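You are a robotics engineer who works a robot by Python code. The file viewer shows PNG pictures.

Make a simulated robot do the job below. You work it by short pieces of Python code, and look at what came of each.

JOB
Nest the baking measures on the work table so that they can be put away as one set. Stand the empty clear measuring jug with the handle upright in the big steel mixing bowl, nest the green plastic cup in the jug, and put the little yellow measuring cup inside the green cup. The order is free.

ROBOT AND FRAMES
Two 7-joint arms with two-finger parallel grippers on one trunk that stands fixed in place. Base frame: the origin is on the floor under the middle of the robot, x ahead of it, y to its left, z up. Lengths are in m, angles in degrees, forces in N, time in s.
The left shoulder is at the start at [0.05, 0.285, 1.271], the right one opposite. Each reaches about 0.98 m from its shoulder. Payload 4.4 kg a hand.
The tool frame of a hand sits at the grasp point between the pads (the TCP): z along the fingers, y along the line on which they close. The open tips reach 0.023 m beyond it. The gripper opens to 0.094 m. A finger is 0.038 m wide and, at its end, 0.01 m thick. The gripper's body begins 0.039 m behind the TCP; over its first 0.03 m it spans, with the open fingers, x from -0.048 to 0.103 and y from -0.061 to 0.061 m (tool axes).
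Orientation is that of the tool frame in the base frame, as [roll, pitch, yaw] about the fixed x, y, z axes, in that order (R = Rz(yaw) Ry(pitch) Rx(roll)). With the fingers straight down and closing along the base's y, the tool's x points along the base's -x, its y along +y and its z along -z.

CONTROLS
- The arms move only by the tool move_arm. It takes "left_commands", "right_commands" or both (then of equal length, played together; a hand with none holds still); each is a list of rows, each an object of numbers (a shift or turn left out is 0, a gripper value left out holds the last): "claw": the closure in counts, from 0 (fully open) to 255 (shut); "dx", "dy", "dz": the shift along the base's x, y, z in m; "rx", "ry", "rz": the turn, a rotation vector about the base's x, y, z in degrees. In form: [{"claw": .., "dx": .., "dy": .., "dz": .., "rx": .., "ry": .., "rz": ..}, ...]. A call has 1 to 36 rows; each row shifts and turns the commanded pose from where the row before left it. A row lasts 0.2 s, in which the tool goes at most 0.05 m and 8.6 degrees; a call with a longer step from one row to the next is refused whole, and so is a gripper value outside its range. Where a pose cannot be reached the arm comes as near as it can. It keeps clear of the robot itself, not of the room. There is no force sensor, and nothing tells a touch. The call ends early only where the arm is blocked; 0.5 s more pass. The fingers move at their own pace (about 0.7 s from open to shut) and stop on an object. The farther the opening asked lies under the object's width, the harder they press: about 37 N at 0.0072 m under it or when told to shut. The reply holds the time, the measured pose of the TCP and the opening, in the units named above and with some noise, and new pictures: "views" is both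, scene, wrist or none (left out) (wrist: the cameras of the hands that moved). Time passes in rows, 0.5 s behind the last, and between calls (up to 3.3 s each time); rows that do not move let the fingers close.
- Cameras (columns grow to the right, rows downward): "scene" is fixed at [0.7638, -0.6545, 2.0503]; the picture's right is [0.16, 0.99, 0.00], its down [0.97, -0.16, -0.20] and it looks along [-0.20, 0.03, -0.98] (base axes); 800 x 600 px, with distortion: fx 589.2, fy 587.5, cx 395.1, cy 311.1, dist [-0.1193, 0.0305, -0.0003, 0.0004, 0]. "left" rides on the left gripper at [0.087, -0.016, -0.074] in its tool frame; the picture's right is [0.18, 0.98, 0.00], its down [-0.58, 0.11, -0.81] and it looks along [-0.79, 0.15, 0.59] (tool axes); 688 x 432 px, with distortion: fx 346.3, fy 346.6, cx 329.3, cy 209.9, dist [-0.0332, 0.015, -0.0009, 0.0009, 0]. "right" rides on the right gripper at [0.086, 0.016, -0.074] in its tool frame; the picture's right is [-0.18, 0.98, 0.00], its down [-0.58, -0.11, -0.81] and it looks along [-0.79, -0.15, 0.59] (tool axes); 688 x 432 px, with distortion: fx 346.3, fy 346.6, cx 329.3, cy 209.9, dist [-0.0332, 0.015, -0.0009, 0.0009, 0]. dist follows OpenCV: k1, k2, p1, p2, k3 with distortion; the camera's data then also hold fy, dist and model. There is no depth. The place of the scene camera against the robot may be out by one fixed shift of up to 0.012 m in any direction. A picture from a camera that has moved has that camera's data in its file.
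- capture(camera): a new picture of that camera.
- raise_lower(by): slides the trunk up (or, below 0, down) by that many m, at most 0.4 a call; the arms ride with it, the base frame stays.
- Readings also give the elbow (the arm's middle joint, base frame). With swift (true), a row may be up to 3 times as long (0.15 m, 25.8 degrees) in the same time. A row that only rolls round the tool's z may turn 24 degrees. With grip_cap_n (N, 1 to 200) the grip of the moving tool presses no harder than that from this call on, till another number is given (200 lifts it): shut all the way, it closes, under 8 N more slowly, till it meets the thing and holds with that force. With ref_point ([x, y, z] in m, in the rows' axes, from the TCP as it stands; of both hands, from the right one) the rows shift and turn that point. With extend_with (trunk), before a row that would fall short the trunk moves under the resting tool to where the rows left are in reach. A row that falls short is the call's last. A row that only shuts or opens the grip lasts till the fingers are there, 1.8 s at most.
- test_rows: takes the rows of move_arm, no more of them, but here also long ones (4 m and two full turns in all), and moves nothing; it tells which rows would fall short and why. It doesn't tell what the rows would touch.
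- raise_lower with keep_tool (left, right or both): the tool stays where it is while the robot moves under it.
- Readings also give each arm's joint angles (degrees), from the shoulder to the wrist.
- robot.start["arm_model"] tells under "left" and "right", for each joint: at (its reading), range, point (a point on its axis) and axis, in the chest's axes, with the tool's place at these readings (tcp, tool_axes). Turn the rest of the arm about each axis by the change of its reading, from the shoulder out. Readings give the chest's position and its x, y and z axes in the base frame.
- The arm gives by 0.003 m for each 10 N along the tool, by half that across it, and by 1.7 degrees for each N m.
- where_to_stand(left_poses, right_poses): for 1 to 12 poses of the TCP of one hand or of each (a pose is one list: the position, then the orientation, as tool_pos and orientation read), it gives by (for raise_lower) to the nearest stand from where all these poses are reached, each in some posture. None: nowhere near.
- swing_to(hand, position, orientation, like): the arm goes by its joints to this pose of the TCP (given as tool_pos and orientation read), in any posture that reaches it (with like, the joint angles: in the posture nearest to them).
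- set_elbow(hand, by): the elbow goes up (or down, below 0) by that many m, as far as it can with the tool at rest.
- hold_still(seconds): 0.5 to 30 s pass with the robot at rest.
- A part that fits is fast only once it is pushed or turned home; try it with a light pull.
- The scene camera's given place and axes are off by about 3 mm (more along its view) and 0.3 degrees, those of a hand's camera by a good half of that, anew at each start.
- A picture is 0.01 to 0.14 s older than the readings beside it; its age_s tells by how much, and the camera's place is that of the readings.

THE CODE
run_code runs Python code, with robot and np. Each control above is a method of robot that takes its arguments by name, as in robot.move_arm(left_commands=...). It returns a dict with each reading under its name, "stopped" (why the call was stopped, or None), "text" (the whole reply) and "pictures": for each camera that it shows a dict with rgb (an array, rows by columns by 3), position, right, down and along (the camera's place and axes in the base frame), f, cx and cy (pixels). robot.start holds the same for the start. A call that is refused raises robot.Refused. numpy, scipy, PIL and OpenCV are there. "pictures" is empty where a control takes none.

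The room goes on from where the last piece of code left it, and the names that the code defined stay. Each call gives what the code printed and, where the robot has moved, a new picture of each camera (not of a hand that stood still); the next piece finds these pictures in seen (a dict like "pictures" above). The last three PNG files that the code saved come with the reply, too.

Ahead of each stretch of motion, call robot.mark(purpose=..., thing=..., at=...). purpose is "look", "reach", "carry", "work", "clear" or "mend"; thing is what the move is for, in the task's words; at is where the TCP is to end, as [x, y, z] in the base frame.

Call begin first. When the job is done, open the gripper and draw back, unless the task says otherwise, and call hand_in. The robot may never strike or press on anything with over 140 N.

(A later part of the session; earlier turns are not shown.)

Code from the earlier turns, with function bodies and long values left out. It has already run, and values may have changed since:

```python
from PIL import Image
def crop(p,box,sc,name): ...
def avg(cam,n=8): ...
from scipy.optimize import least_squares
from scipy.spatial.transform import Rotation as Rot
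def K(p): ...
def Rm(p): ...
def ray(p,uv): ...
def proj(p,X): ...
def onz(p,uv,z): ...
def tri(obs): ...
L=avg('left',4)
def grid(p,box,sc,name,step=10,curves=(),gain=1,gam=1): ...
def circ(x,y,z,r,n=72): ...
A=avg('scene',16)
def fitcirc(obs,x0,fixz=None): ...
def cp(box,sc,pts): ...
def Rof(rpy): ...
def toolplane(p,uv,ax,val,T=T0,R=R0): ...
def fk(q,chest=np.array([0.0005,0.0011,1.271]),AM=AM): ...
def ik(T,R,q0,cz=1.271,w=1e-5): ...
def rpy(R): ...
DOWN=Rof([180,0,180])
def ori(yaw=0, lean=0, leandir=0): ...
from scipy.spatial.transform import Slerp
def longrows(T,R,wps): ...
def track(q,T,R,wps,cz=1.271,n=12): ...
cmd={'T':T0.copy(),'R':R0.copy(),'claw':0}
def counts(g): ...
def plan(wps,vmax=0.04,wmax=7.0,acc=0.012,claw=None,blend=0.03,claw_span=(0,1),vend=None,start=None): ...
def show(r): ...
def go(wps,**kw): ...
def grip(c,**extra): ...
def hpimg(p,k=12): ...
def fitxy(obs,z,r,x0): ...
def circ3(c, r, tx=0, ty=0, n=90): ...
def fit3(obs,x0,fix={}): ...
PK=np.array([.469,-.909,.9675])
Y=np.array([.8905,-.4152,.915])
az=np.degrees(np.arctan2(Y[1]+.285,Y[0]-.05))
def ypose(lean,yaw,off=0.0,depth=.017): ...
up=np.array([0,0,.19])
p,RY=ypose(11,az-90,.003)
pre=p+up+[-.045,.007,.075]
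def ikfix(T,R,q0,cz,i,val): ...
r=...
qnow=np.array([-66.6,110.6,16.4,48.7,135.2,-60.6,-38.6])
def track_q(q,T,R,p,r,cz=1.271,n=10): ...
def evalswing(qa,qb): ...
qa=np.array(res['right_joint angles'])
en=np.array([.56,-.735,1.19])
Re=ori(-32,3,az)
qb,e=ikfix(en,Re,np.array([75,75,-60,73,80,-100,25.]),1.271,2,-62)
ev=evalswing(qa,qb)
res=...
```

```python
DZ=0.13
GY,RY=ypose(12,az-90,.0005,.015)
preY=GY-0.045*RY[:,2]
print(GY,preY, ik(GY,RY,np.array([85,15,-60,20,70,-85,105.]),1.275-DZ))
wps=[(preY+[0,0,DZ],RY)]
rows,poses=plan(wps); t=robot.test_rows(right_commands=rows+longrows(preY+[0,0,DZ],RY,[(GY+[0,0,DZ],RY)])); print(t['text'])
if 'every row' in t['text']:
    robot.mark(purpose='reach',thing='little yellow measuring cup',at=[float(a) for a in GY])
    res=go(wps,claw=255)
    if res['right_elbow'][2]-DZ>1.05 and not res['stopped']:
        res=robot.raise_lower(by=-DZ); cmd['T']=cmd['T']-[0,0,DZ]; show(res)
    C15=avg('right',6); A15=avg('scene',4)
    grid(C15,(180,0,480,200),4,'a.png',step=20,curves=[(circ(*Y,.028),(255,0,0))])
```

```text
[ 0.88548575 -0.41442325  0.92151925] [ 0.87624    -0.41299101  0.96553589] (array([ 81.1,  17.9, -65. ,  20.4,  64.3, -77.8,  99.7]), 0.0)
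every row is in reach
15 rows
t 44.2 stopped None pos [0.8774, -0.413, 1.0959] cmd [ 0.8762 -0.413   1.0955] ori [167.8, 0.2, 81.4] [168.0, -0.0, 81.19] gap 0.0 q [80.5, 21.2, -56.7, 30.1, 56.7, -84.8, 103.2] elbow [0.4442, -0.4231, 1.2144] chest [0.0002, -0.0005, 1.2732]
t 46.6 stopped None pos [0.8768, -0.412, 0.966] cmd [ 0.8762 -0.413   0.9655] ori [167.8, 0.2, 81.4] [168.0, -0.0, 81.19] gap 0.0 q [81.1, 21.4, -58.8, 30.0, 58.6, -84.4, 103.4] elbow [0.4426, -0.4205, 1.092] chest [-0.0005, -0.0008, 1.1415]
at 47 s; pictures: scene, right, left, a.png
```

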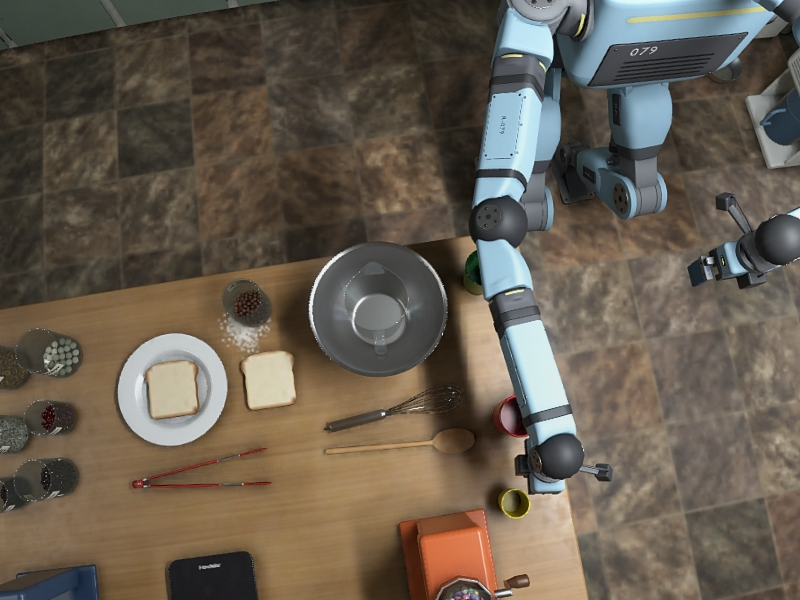

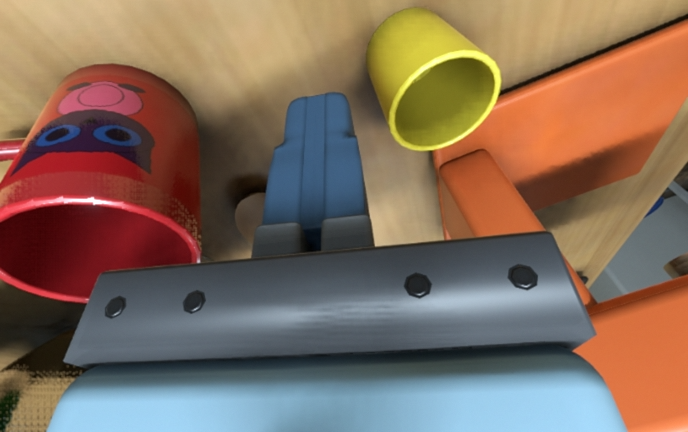

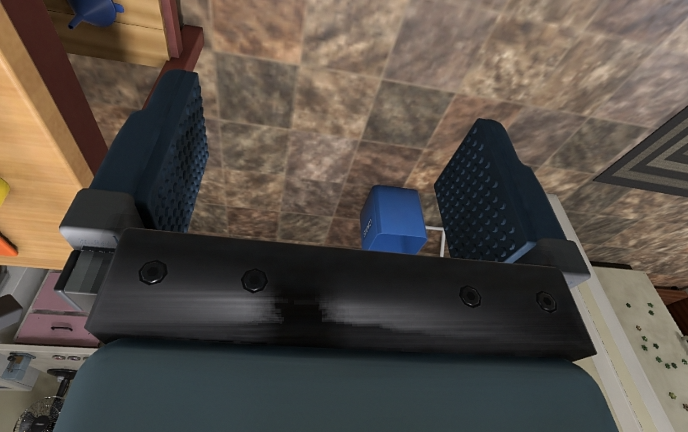

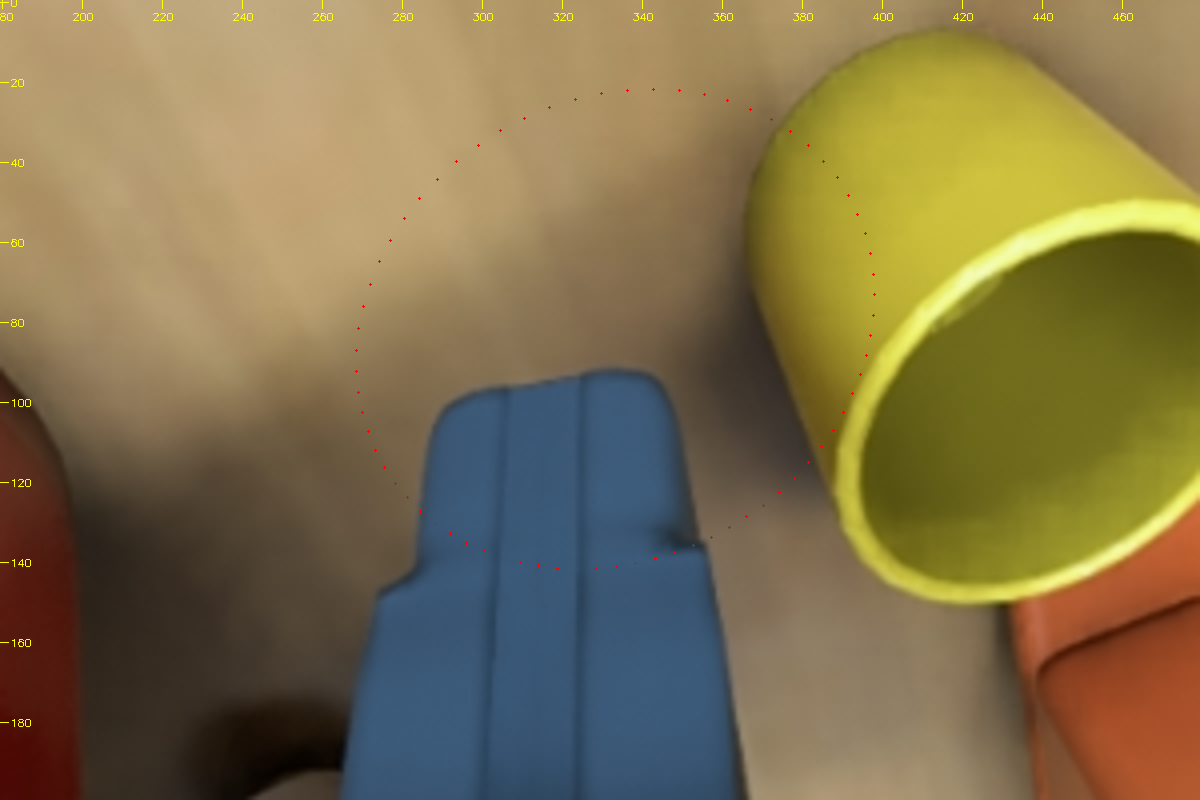

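```python
A15=avg('scene',8); C15=avg('right',6)
def yellow_rim(p,box,thr=None):
    a=p['rgb'].astype(int); return a
d=np.abs(A15['rgb'].astype(int)-A['rgb'].astype(int)).max(2)
Image.fromarray(np.clip(d*3,0,255).astype(np.uint8)).save('c.png')
grid(A15,(470,380,570,530),7,'a.png',step=10)
grid(C15,(340,0,540,180),5,'b.png',step=10)
print(res['text'])
```

```text
clock: 46.6
left_tool_pos: [0.5839, -0.036, 1.0936]
left_orientation: [180.0, 0.1, -179.9]
left_finger_gap: 0.0942
left_joint angles: [90.8, 9.1, -75.2, 84.5, -90.6, 105.0, -104.5]
left_elbow: [0.4698, 0.3329, 1.1524]
right_tool_pos: [0.8768, -0.412, 0.966]
right_orientation: [167.8, 0.2, 81.4]
right_finger_gap: 0.0
right_joint angles: [81.1, 21.4, -58.8, 30.0, 58.6, -84.4, 103.4]
right_elbow: [0.4426, -0.4205, 1.092]
trunk travel left (down, up): [-0.22, 0.343]
chest position: [-0.0005, -0.0008, 1.1415]
chest axes: [[1.0, 0.0, 0.0004], [0.0, 1.0, -0.0001], [-0.0004, 0.0001, 1.0]]
at 47 s; pictures: c.png, a.png, b.png
```

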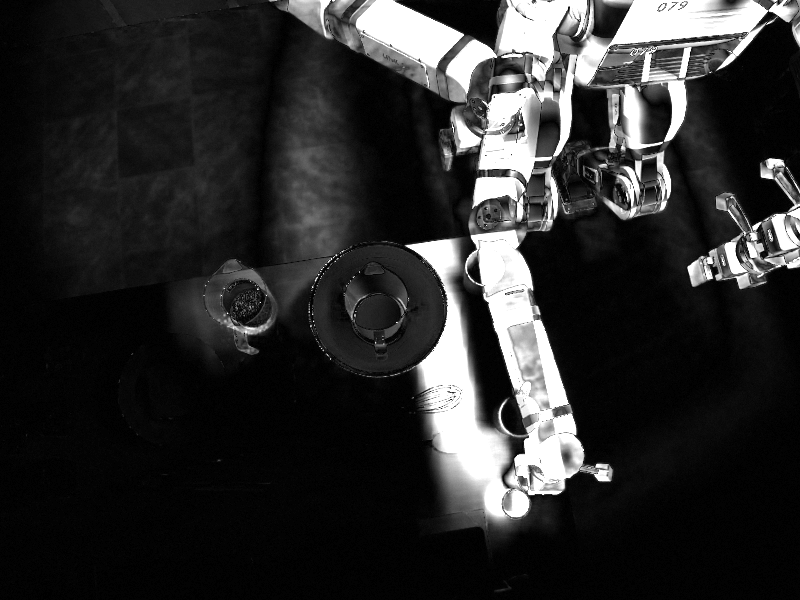

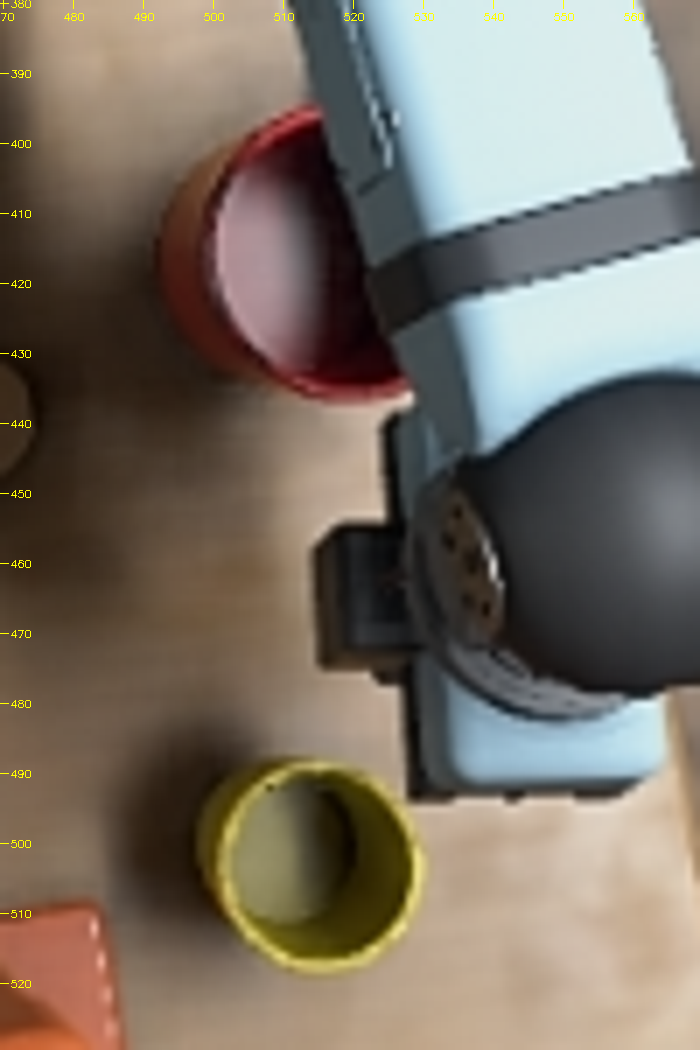

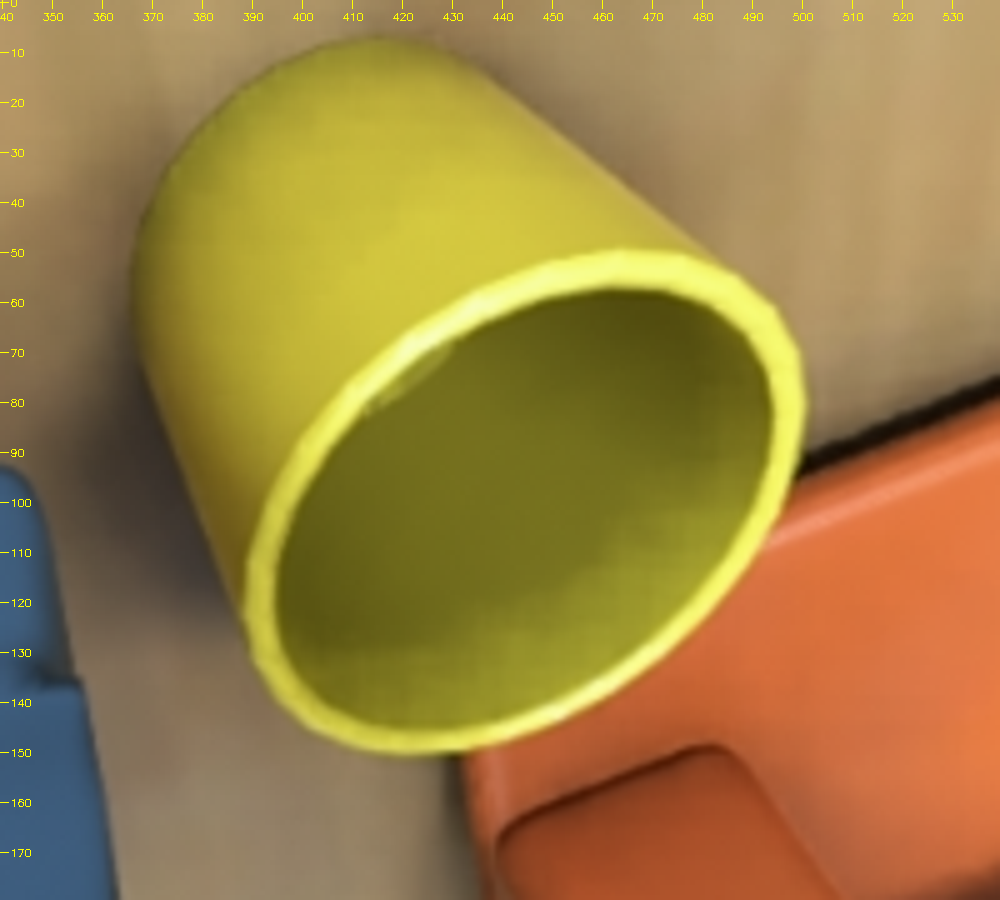

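```python
yo=cp((340,0),5,[(243,600),(275,490),(350,385),(480,290),(620,249),(730,272),(790,335),(807,410),(765,550),(670,665),(550,730),(420,757),(310,730),(255,665)])
yi=cp((340,0),5,[(275,600),(305,495),(375,395),(490,320),(620,288),(710,303),(765,365),(775,420),(735,545),(650,650),(540,710),(420,730),(330,710),(285,660)])
yA2=cp((470,380),7,[(320,759),(427,868),(322,975),(216,866),(398,792),(398,942),(245,942)])
print('outer',fitcirc([(C15,yo),(A15,yA2)],[.93,-.45,.915,.028]))
for z in (.912,.915,.918): print(z,fitcirc([(C15,yo)],[.93,-.45,z,.028],z),fitcirc([(C15,yi)],[.93,-.45,z,.028],z),fitcirc([(A15,yA2)],[.93,-.45,z,.028],z))
yb=cp((340,0),5,[(130,280),(150,205),(210,120),(290,60),(375,36),(440,50)])
for z in (.858,.86,.862,.865): print('base',z,fitcirc([(C15,yb)],[.93,-.45,z,.028],z))
print('plate corner',tri([(A15,(484,509)),(C15,(433,152))]))
print('body foot',onz(C15,[(441,166),(483,150)],.872))
C14b=seen['right'] if False else None
print('red',fitcirc([(A,cp((450,230),5,[(352,822),(457,928),(350,1040),(243,930)])),(C15,np.array([(70,198),(150,212),(199,250),(5,206),(80,302)]))],[.77,-.42,.95,.04]))
```

```text
outer (array([ 0.9373, -0.451 ,  0.9125,  0.0287]), 1.31)
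0.912 (array([ 0.9376, -0.4515,  0.912 ,  0.0289]), 0.62) (array([ 0.9375, -0.4511,  0.912 ,  0.0255]), 0.52) (array([ 0.9314, -0.4526,  0.912 ,  0.0286]), 0.06)
0.915 (array([ 0.9366, -0.4486,  0.915 ,  0.0282]), 0.62) (array([ 0.9364, -0.4483,  0.915 ,  0.0249]), 0.52) (array([ 0.931 , -0.4531,  0.915 ,  0.0285]), 0.06)
0.918 (array([ 0.9355, -0.4458,  0.918 ,  0.0276]), 0.62) (array([ 0.9354, -0.4454,  0.918 ,  0.0243]), 0.52) (array([ 0.9306, -0.4537,  0.918 ,  0.0285]), 0.06)
base 0.858 (array([ 0.9369, -0.4497,  0.858 ,  0.0242]), 0.22)
base 0.86 (array([ 0.9364, -0.4484,  0.86  ,  0.024 ]), 0.22)
base 0.862 (array([ 0.9359, -0.4471,  0.862 ,  0.0237]), 0.22)
base 0.865 (array([ 0.9352, -0.4451,  0.865 ,  0.0233]), 0.22)
plate corner (array([ 0.93574431, -0.50979918,  0.88684365]), [array([0.1, 0.3]), array([-0.7,  0.3])])
body foot [[ 0.94522559 -0.54638985  0.872     ]
 [ 0.97865378 -0.54684746  0.872     ]]
red (array([ 0.7705, -0.4209,  0.9499,  0.0409]), 0.66)
at 47 s; pictures: none, as the robot has not moved
```

```python
Y=np.array([.9355,-.4500,.914])
az=np.degrees(np.arctan2(Y[1]+.285,Y[0]-.05)); er=np.array([np.cos(np.radians(az)),np.sin(np.radians(az)),0])
LEAN=21.0; RY=ori(az-90,LEAN,az)
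tip=Y+er*(-.0245+.016*np.tan(np.radians(LEAN)))+[0,0,-.016]
GY=tip-.022*RY[:,2]; print(GY,ik(GY,RY,np.array([81,18,-60,20,60,-75,100.]),1.1415))
wps=[(GY-.046*RY[:,2],RY),(GY,RY)]
kw=dict(vmax=.018,wmax=4,acc=.007,vend=.004,blend=.012,claw=counts(.029),claw_span=(0,.3))
rows,poses=plan(wps,**kw); t=robot.test_rows(right_commands=rows); print(t['text'])
if 'every row' in t['text']:
    robot.mark(purpose='reach',thing='little yellow measuring cup',at=[float(a) for a in GY])
    res=go(wps,**kw)
    C16=avg('right',4)
    grid(C16,(180,0,520,260),3,'a.png',step=20,curves=[(circ(*Y,.0285),(255,0,0))])
```

```text
[ 0.90970178 -0.44519288  0.91853877] (array([ 81.7,  16. , -60.2,  12.8,  59.3, -67.2,  96.2]), 0.0)
every row is in reach
9 rows
t 48.7 stopped None pos [0.9094, -0.4443, 0.9188] cmd [ 0.9097 -0.4452  0.9185] ori [159.0, 0.0, 79.3] [159.0, 0.0, 79.44] gap 0.0293 q [81.7, 15.3, -56.9, 11.9, 56.1, -67.4, 95.8] elbow [0.4577, -0.38, 1.0941] chest [-0.0002, -0.0007, 1.1414]
at 49 s; pictures: scene, right, a.png
```

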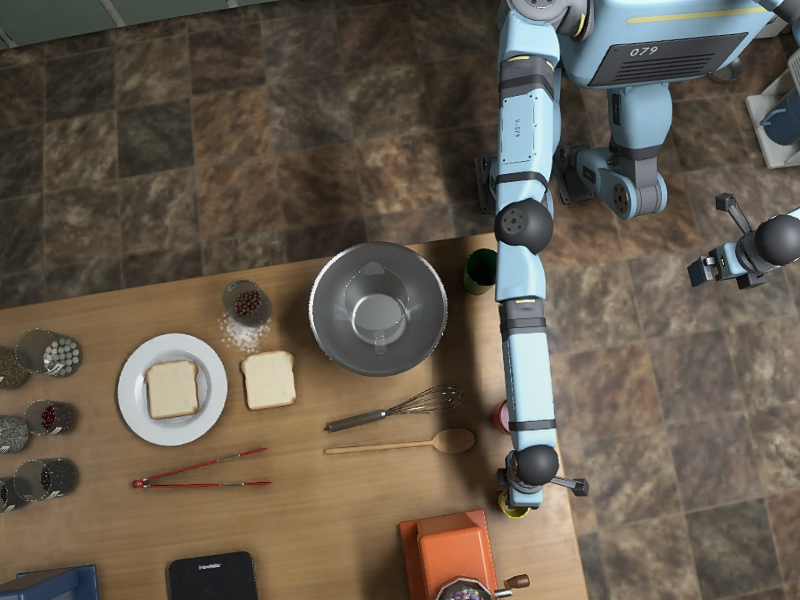

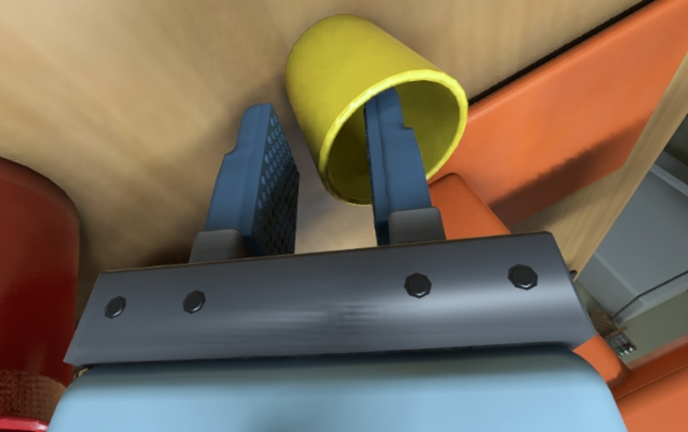

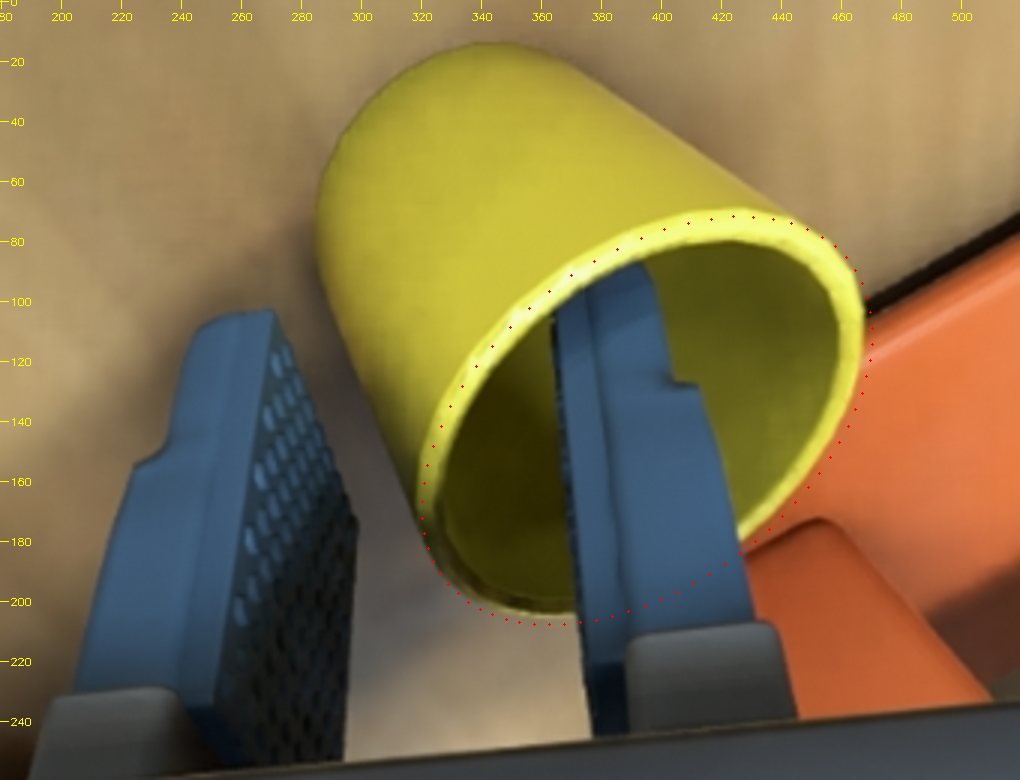

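```python
robot.mark(purpose='reach',thing='little yellow measuring cup',at=[float(a) for a in GY])
res=robot.move_arm(right_commands=[dict(claw=counts(g)) for g in (.022,.016,.011,.005)]); cmd['claw']=counts(.005); show(res)
C17=avg('right',4)
grid(C17,(180,0,520,260),3,'a.png',step=20)
```

```text
t 50.5 stopped None pos [0.9093, -0.4446, 0.9183] cmd [ 0.9097 -0.4452  0.9185] ori [159.1, 0.0, 79.3] [159.0, 0.0, 79.44] gap 0.0121 q [81.6, 15.4, -56.9, 11.9, 56.1, -67.4, 95.8] elbow [0.4559, -0.3786, 1.0947] chest [-0.0002, -0.0009, 1.1414]
at 51 s; pictures: scene, right, a.png
```

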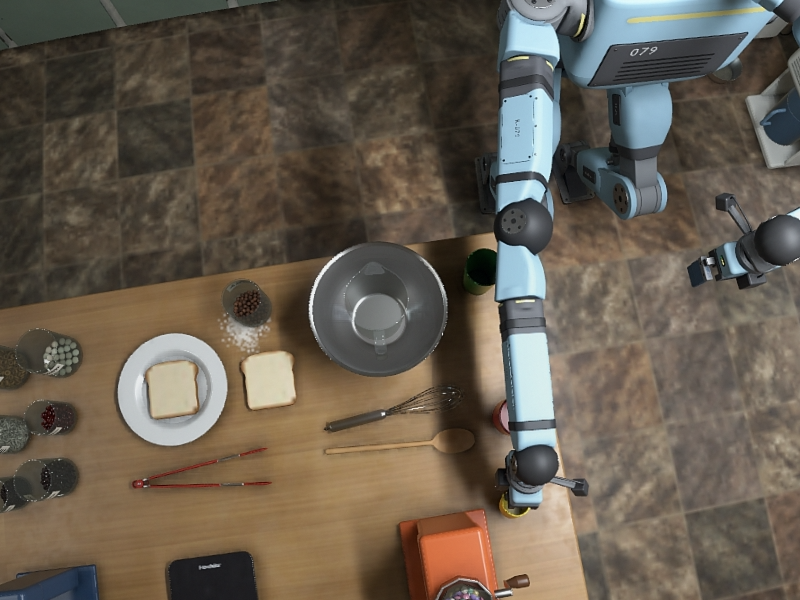

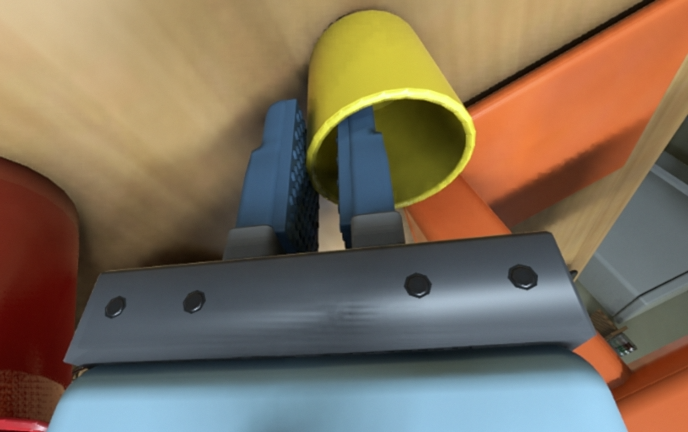

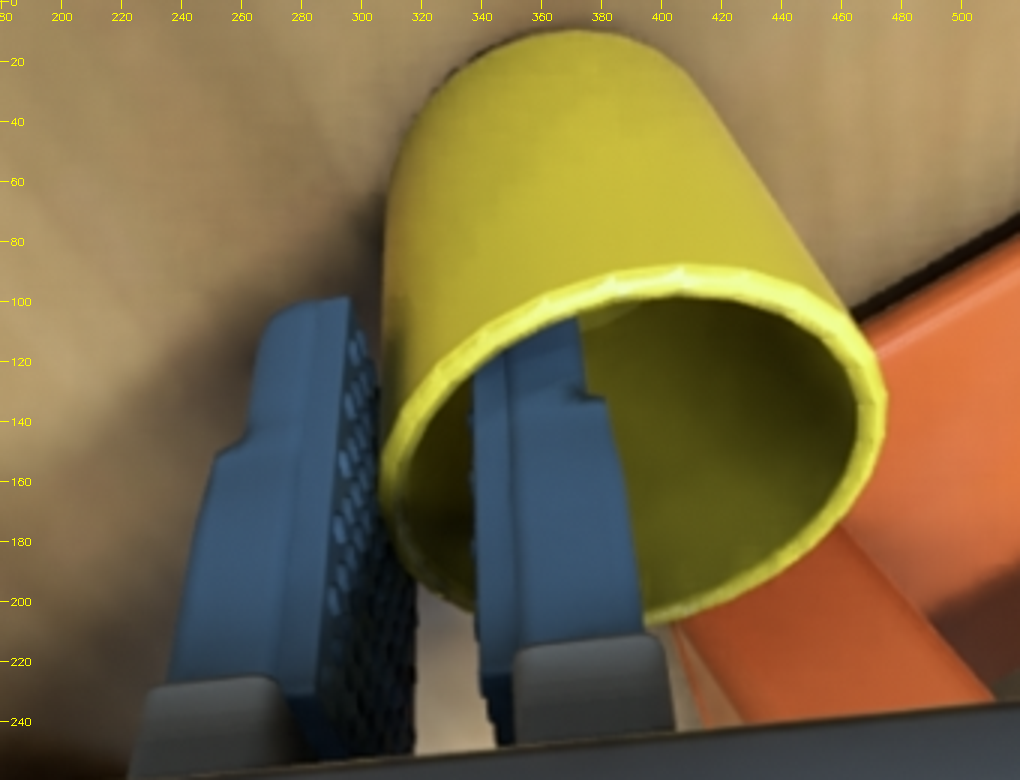

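```python
SP=np.array([.63,-.425,.86])
robot.mark(purpose='carry',thing='little yellow measuring cup',at=[.605,-.42,.92])
res=robot.raise_lower(by=DZ); cmd['T']=cmd['T']+[0,0,DZ]; show(res)
C18=avg('right',6); T18=np.array(res['right_tool_pos']); R18=Rof(res['right_orientation'])
grid(C18,(280,0,500,220),5,'a.png',step=20)
```

```text
t 53.0 stopped None pos [0.9097, -0.444, 1.0476] cmd [ 0.9097 -0.4452  1.0485] ori [159.1, 0.0, 79.3] [159.0, 0.0, 79.44] gap 0.0121 q [81.9, 15.7, -60.3, 12.3, 59.2, -67.3, 96.2] elbow [0.4539, -0.3821, 1.223] chest [0.0007, -0.0004, 1.2699]
at 53 s; pictures: scene, right, left, a.png
```

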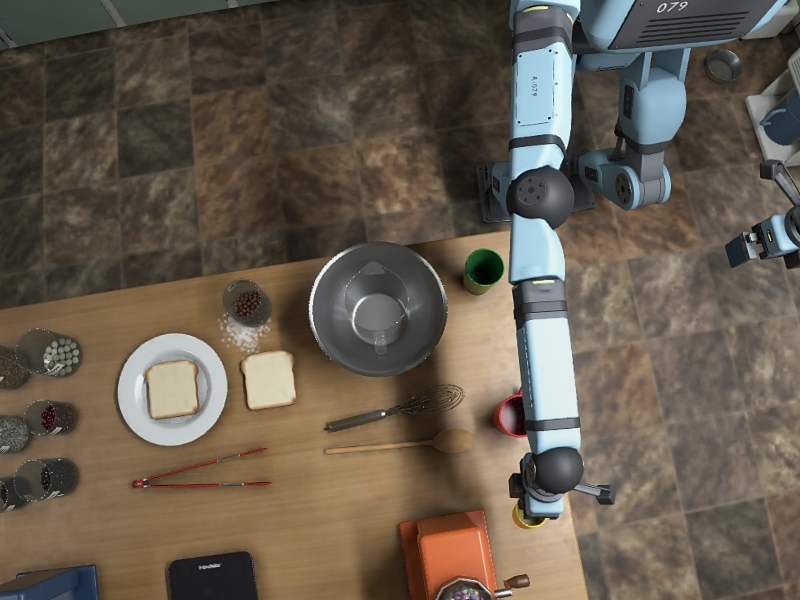

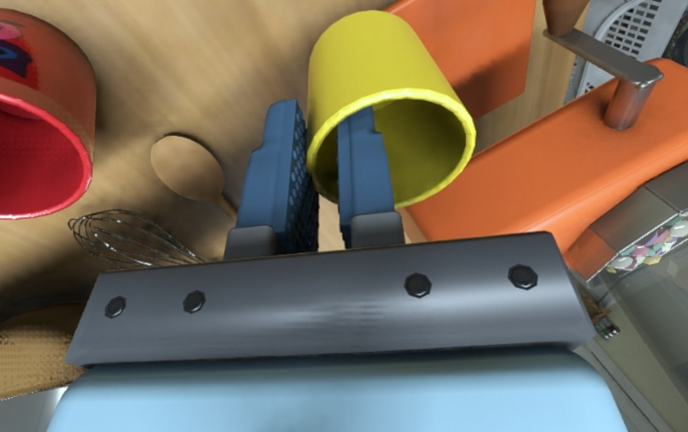

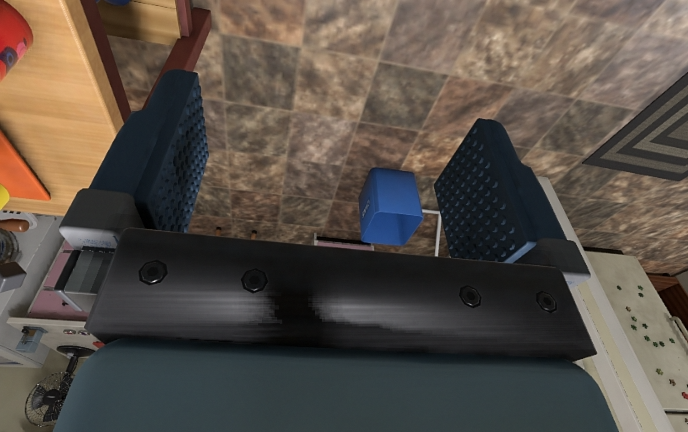

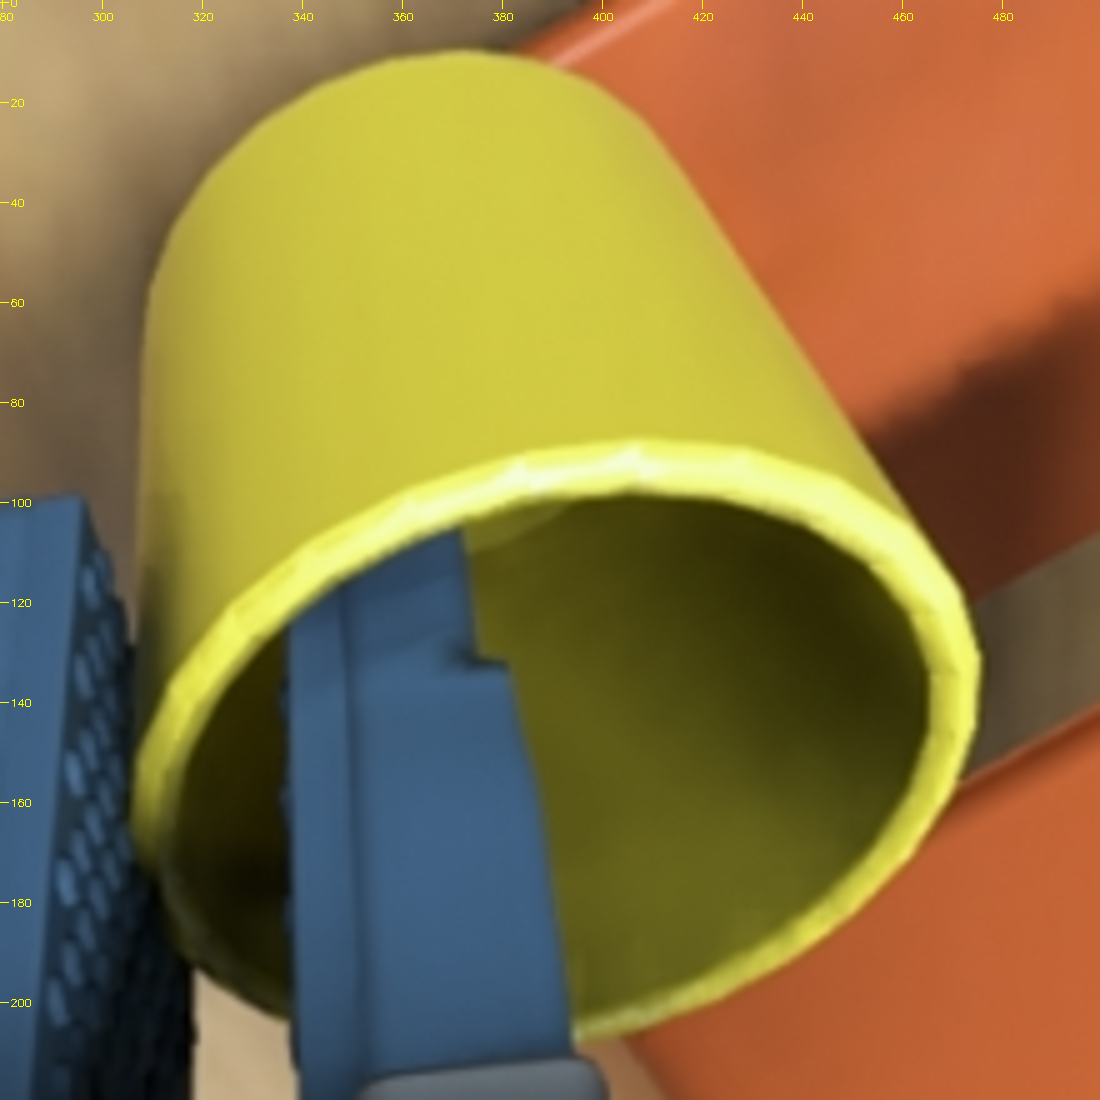

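```python
def cupres(q,p,rim,base,dims):
    r1,r0,h=dims; ax=np.array([np.tan(np.radians(q[3])),np.tan(np.radians(q[4])),1]); ax/=np.linalg.norm(ax); out=[]; o=np.array(p['position'])
    for uv,c,rr in ((rim,q[:3],r1),(base,q[:3]-h*ax,r0)):
        d=ray(p,uv); t=((c-o)@ax)/(d@ax); X=o+d*t[:,None]; out+=list((np.linalg.norm(X-c,axis=1)-rr)*1000)
    return np.array(out)
def fitcup(p,rim,base,x0,dims):
    s=least_squares(cupres,x0,args=(p,rim,base,dims),x_scale=[1,1,1,1000,1000]); q=s.x
    ax=np.array([np.tan(np.radians(q[3])),np.tan(np.radians(q[4])),1]); ax/=np.linalg.norm(ax)
    return q,ax,float(np.sqrt(np.mean(s.fun**2)))
rim16=cp((180,0),3,[(416,500),(445,400),(530,295),(640,228),(740,208),(820,232),(865,315),(845,410),(780,505),(560,617),(480,597),(432,555)])
base16=cp((180,0),3,[(315,215),(335,145),(400,75),(490,42),(550,52)])
dims=(.0287,.0242,.054)
print('standing',fitcup(C16,rim16,base16,[.935,-.45,.914,0,0],dims),fitcup(C15,yo,yb,[.935,-.45,.914,0,0],dims))
rim18=cp((280,0),5,[(132,810),(170,680),(300,550),(460,467),(640,437),(800,462),(915,525),(981,670),(955,785),(850,920),(720,1003),(580,1040),(250,1003)])
base18=cp((280,0),5,[(150,290),(205,180),(320,88),(460,50),(560,68),(630,110)])
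qy,axy,e=fitcup(C18,rim18,base18,[.935,-.45,1.05,-15,3],dims); print(qy,axy,e)
Tc=np.array(C18['position'])
cy_t=(qy[:3]-T18)@R18; ay_t=axy@R18; print('in tool: rim centre',cy_t.round(4),'axis',ay_t.round(3),np.degrees(np.arcsin(ay_t[:2])))
```

```text
standing (array([ 0.93552674, -0.44930909,  0.91302121,  0.46236106, -1.26421388]), array([ 0.00806767, -0.02206219,  0.99972405]), 0.3311363971954785) (array([ 0.93677076, -0.44924362,  0.91436638,  0.28817338, -0.76026203]), array([ 0.00502911, -0.01326852,  0.99989932]), 0.449637254936428)
[  0.93222069  -0.44710542   1.04860741 -15.82483651   1.19140676] [-0.27264275  0.02000476  0.96190734] 0.3242037972710639
in tool: rim centre [0.0011 0.0216 0.0072] axis [-0.031  0.089 -0.996] [-1.77437449  5.12929631]
at 53 s; pictures: none, as the robot has not moved
```

```python
RS=ori(-90,5.0,0)
Y2=np.array([.63,-.425,.9135])
PY=Y2-RS@cy_t; print(PY, RS@ay_t)
wps=[((PY[0],PY[1],1.045),RS),(PY+[0,0,.0005],RS)]
kw=dict(vmax=.038,acc=.011,vend=.005,blend=.065)
RV=ori(-90)
rows,poses=plan(wps,**kw)
later=[(PY+[0,0,.03],RS),((.63,-.425,.92),RV),((.63,-.425,1.06),RV),((.484,-.437,1.06),RV),((.484,-.437,.94),RV),((.484,-.437,1.16),RV),((.522,-.652,1.16),RV),((.522,-.652,.99),RV)]
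t=robot.test_rows(right_commands=rows+longrows(*poses[-1],later)); print(t['text'])
if 'every row' in t['text']:
    robot.mark(purpose='carry',thing='little yellow measuring cup',at=[float(a) for a in PY])
    res=go(wps,**kw)
    C19=avg('right',4); A19=avg('scene',4)
    Image.fromarray(np.vstack([C18['rgb'][:260,100:560],C19['rgb'][:260,100:560]])).resize((920,1040),Image.BICUBIC).save('a.png')
```

```text
[ 0.60788701 -0.42612991  0.91875156] [ 0.0022986  -0.03096373  0.99951787]
every row is in reach
17 rows
t 56.6 stopped None pos [0.6072, -0.4269, 0.92] cmd [ 0.6079 -0.4261  0.9193] ori [175.0, -0.1, 89.7] [175.0, 0.0, 90.0] gap 0.0116 q [48.3, 55.5, -58.4, 93.1, 65.0, -82.5, 122.3] elbow [0.2485, -0.6211, 1.1116] chest [-0.0003, -0.0006, 1.2731]
at 57 s; pictures: scene, right, a.png
```

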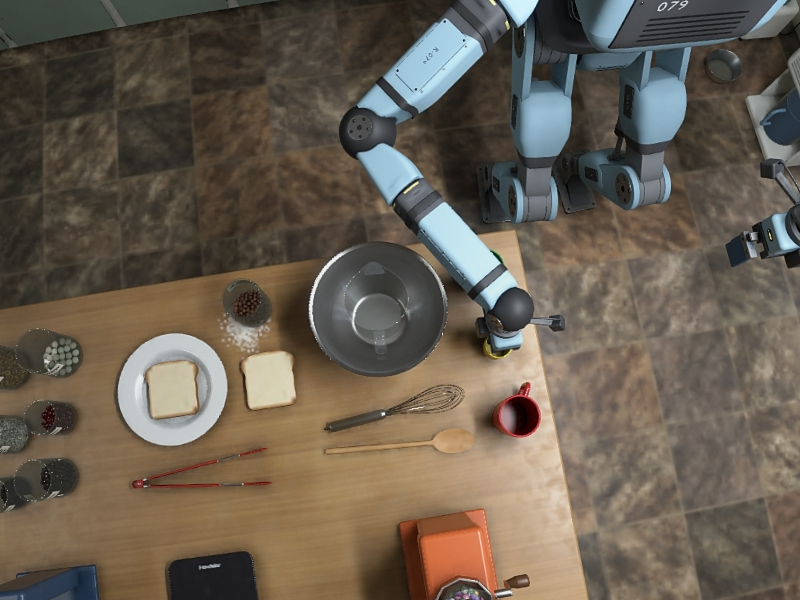

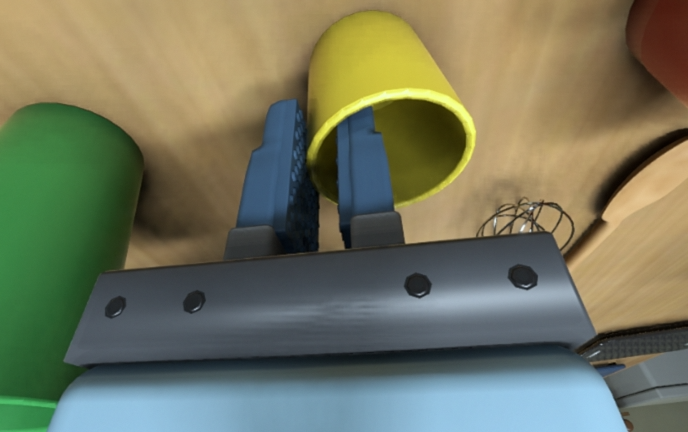

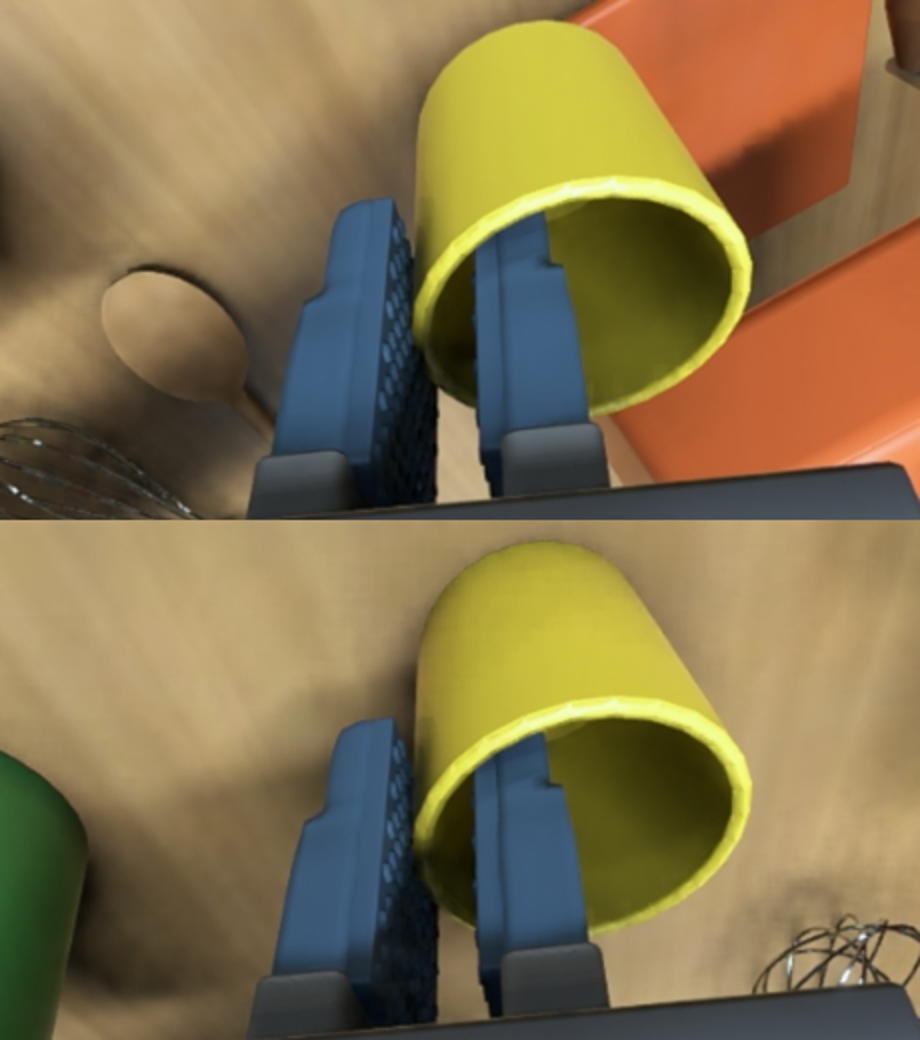

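```python
robot.mark(purpose='clear',thing='little yellow measuring cup',at=[float(a) for a in PY])
res=robot.move_arm(right_commands=[dict(claw=counts(.013)),dict(claw=counts(.021))]); cmd['claw']=counts(.021); show(res)
C20=avg('right',6); A20=avg('scene',4); T20=np.array(res['right_tool_pos'])
grid(C20,(280,0,500,220),5,'a.png',step=20,curves=[(circ(.6293,-.4258,.9137,.0287),(255,0,0)),(circ(.6293,-.4258,.86,.0242),(0,0,255))])
grid(C20,(0,80,200,432),3,'b.png',step=20,curves=[(circ(.4839,-.4374,.973,.038),(255,0,0)),(circ(.4839,-.4374,.86,.029),(0,0,255))])
```

```text
t 57.6 stopped None pos [0.6079, -0.4269, 0.9193] cmd [ 0.6079 -0.4261  0.9193] ori [174.9, -0.1, 89.7] [175.0, 0.0, 90.0] gap 0.0206 q [48.2, 55.5, -58.4, 93.1, 64.9, -82.4, 122.3] elbow [0.2485, -0.6211, 1.1116] chest [-0.0003, -0.0007, 1.2731]
at 58 s; pictures: scene, right, a.png, b.png
```

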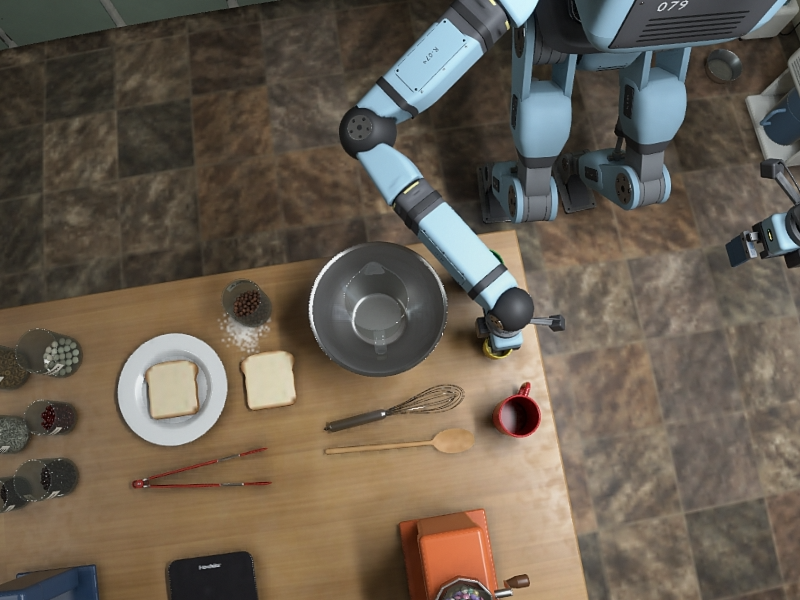

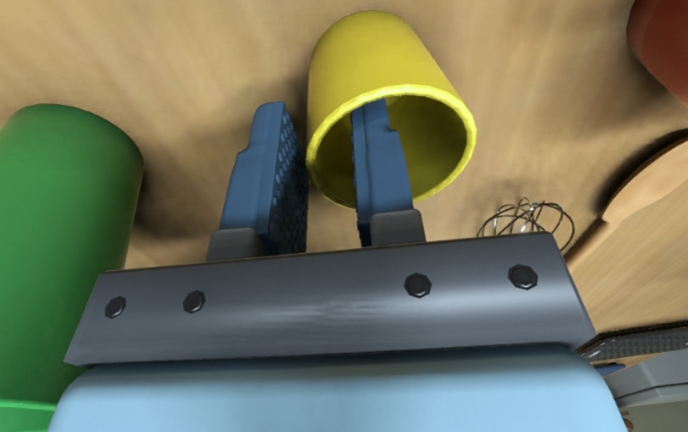

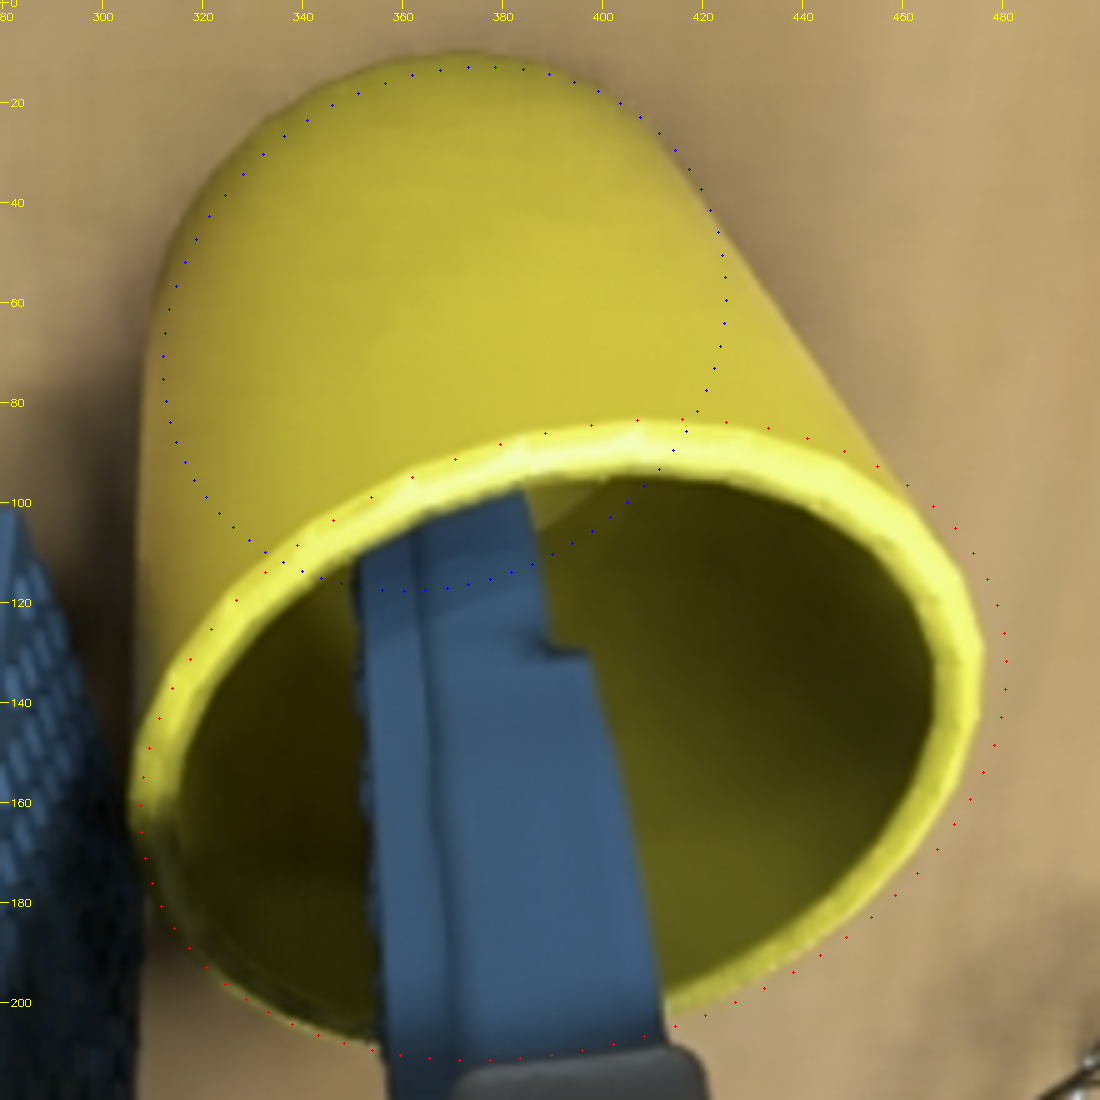

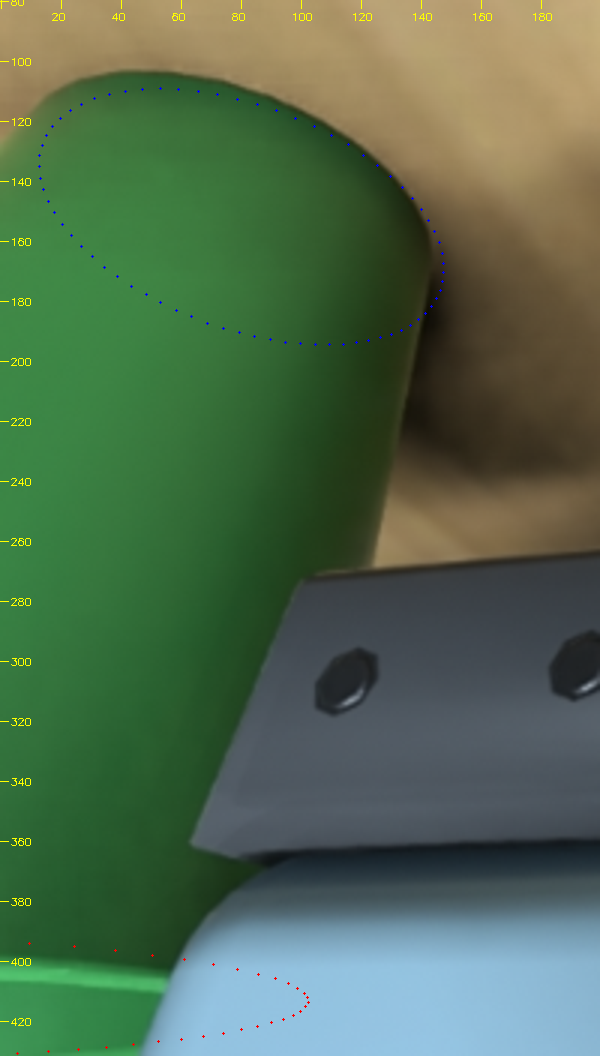

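```python
GY2=np.array([.6287,-.4261,.9225])
robot.mark(purpose='reach',thing='little yellow measuring cup',at=[float(a) for a in GY2])
wps=[(PY+[-.002,0,.03],ori(-90,3,0)),(GY2+[0,0,.022],RV)]
rows,poses=plan(wps,vmax=.016,acc=.008,vend=.006,blend=.008)
print([p.round(4) for p,_ in poses])
k=[i for i,(p,_) in enumerate(poses) if p[2]>.940][0]
for i in range(k+1,len(rows)): rows[i]['claw']=255
res=robot.move_arm(right_commands=rows); cmd['T'],cmd['R']=poses[-1]; cmd['claw']=255; show(res)
C21=avg('right',6); T21=np.array(res['right_tool_pos'])
grid(C21,(220,0,440,200),5,'a.png',step=20,curves=[(circ(.6287,-.4258,.9137,.0287),(255,0,0))])
```

```text
[array([ 0.6076, -0.4261,  0.9233]), array([ 0.6069, -0.4261,  0.9341]), array([ 0.6075, -0.4261,  0.9459]), array([ 0.6177, -0.4261,  0.9465]), array([ 0.6257, -0.4261,  0.9451]), array([ 0.6287, -0.4261,  0.9445])]
t 59.1 stopped None pos [0.6287, -0.4256, 0.9448] cmd [ 0.6287 -0.4261  0.9445] ori [179.8, -0.2, 90.1] [180.0, 0.0, 90.0] gap 0.0002 q [53.2, 52.6, -59.3, 88.0, 68.7, -89.1, 119.4] elbow [0.2703, -0.6073, 1.1181] chest [-0.0003, -0.0006, 1.273]
at 59 s; pictures: scene, right, a.png
```

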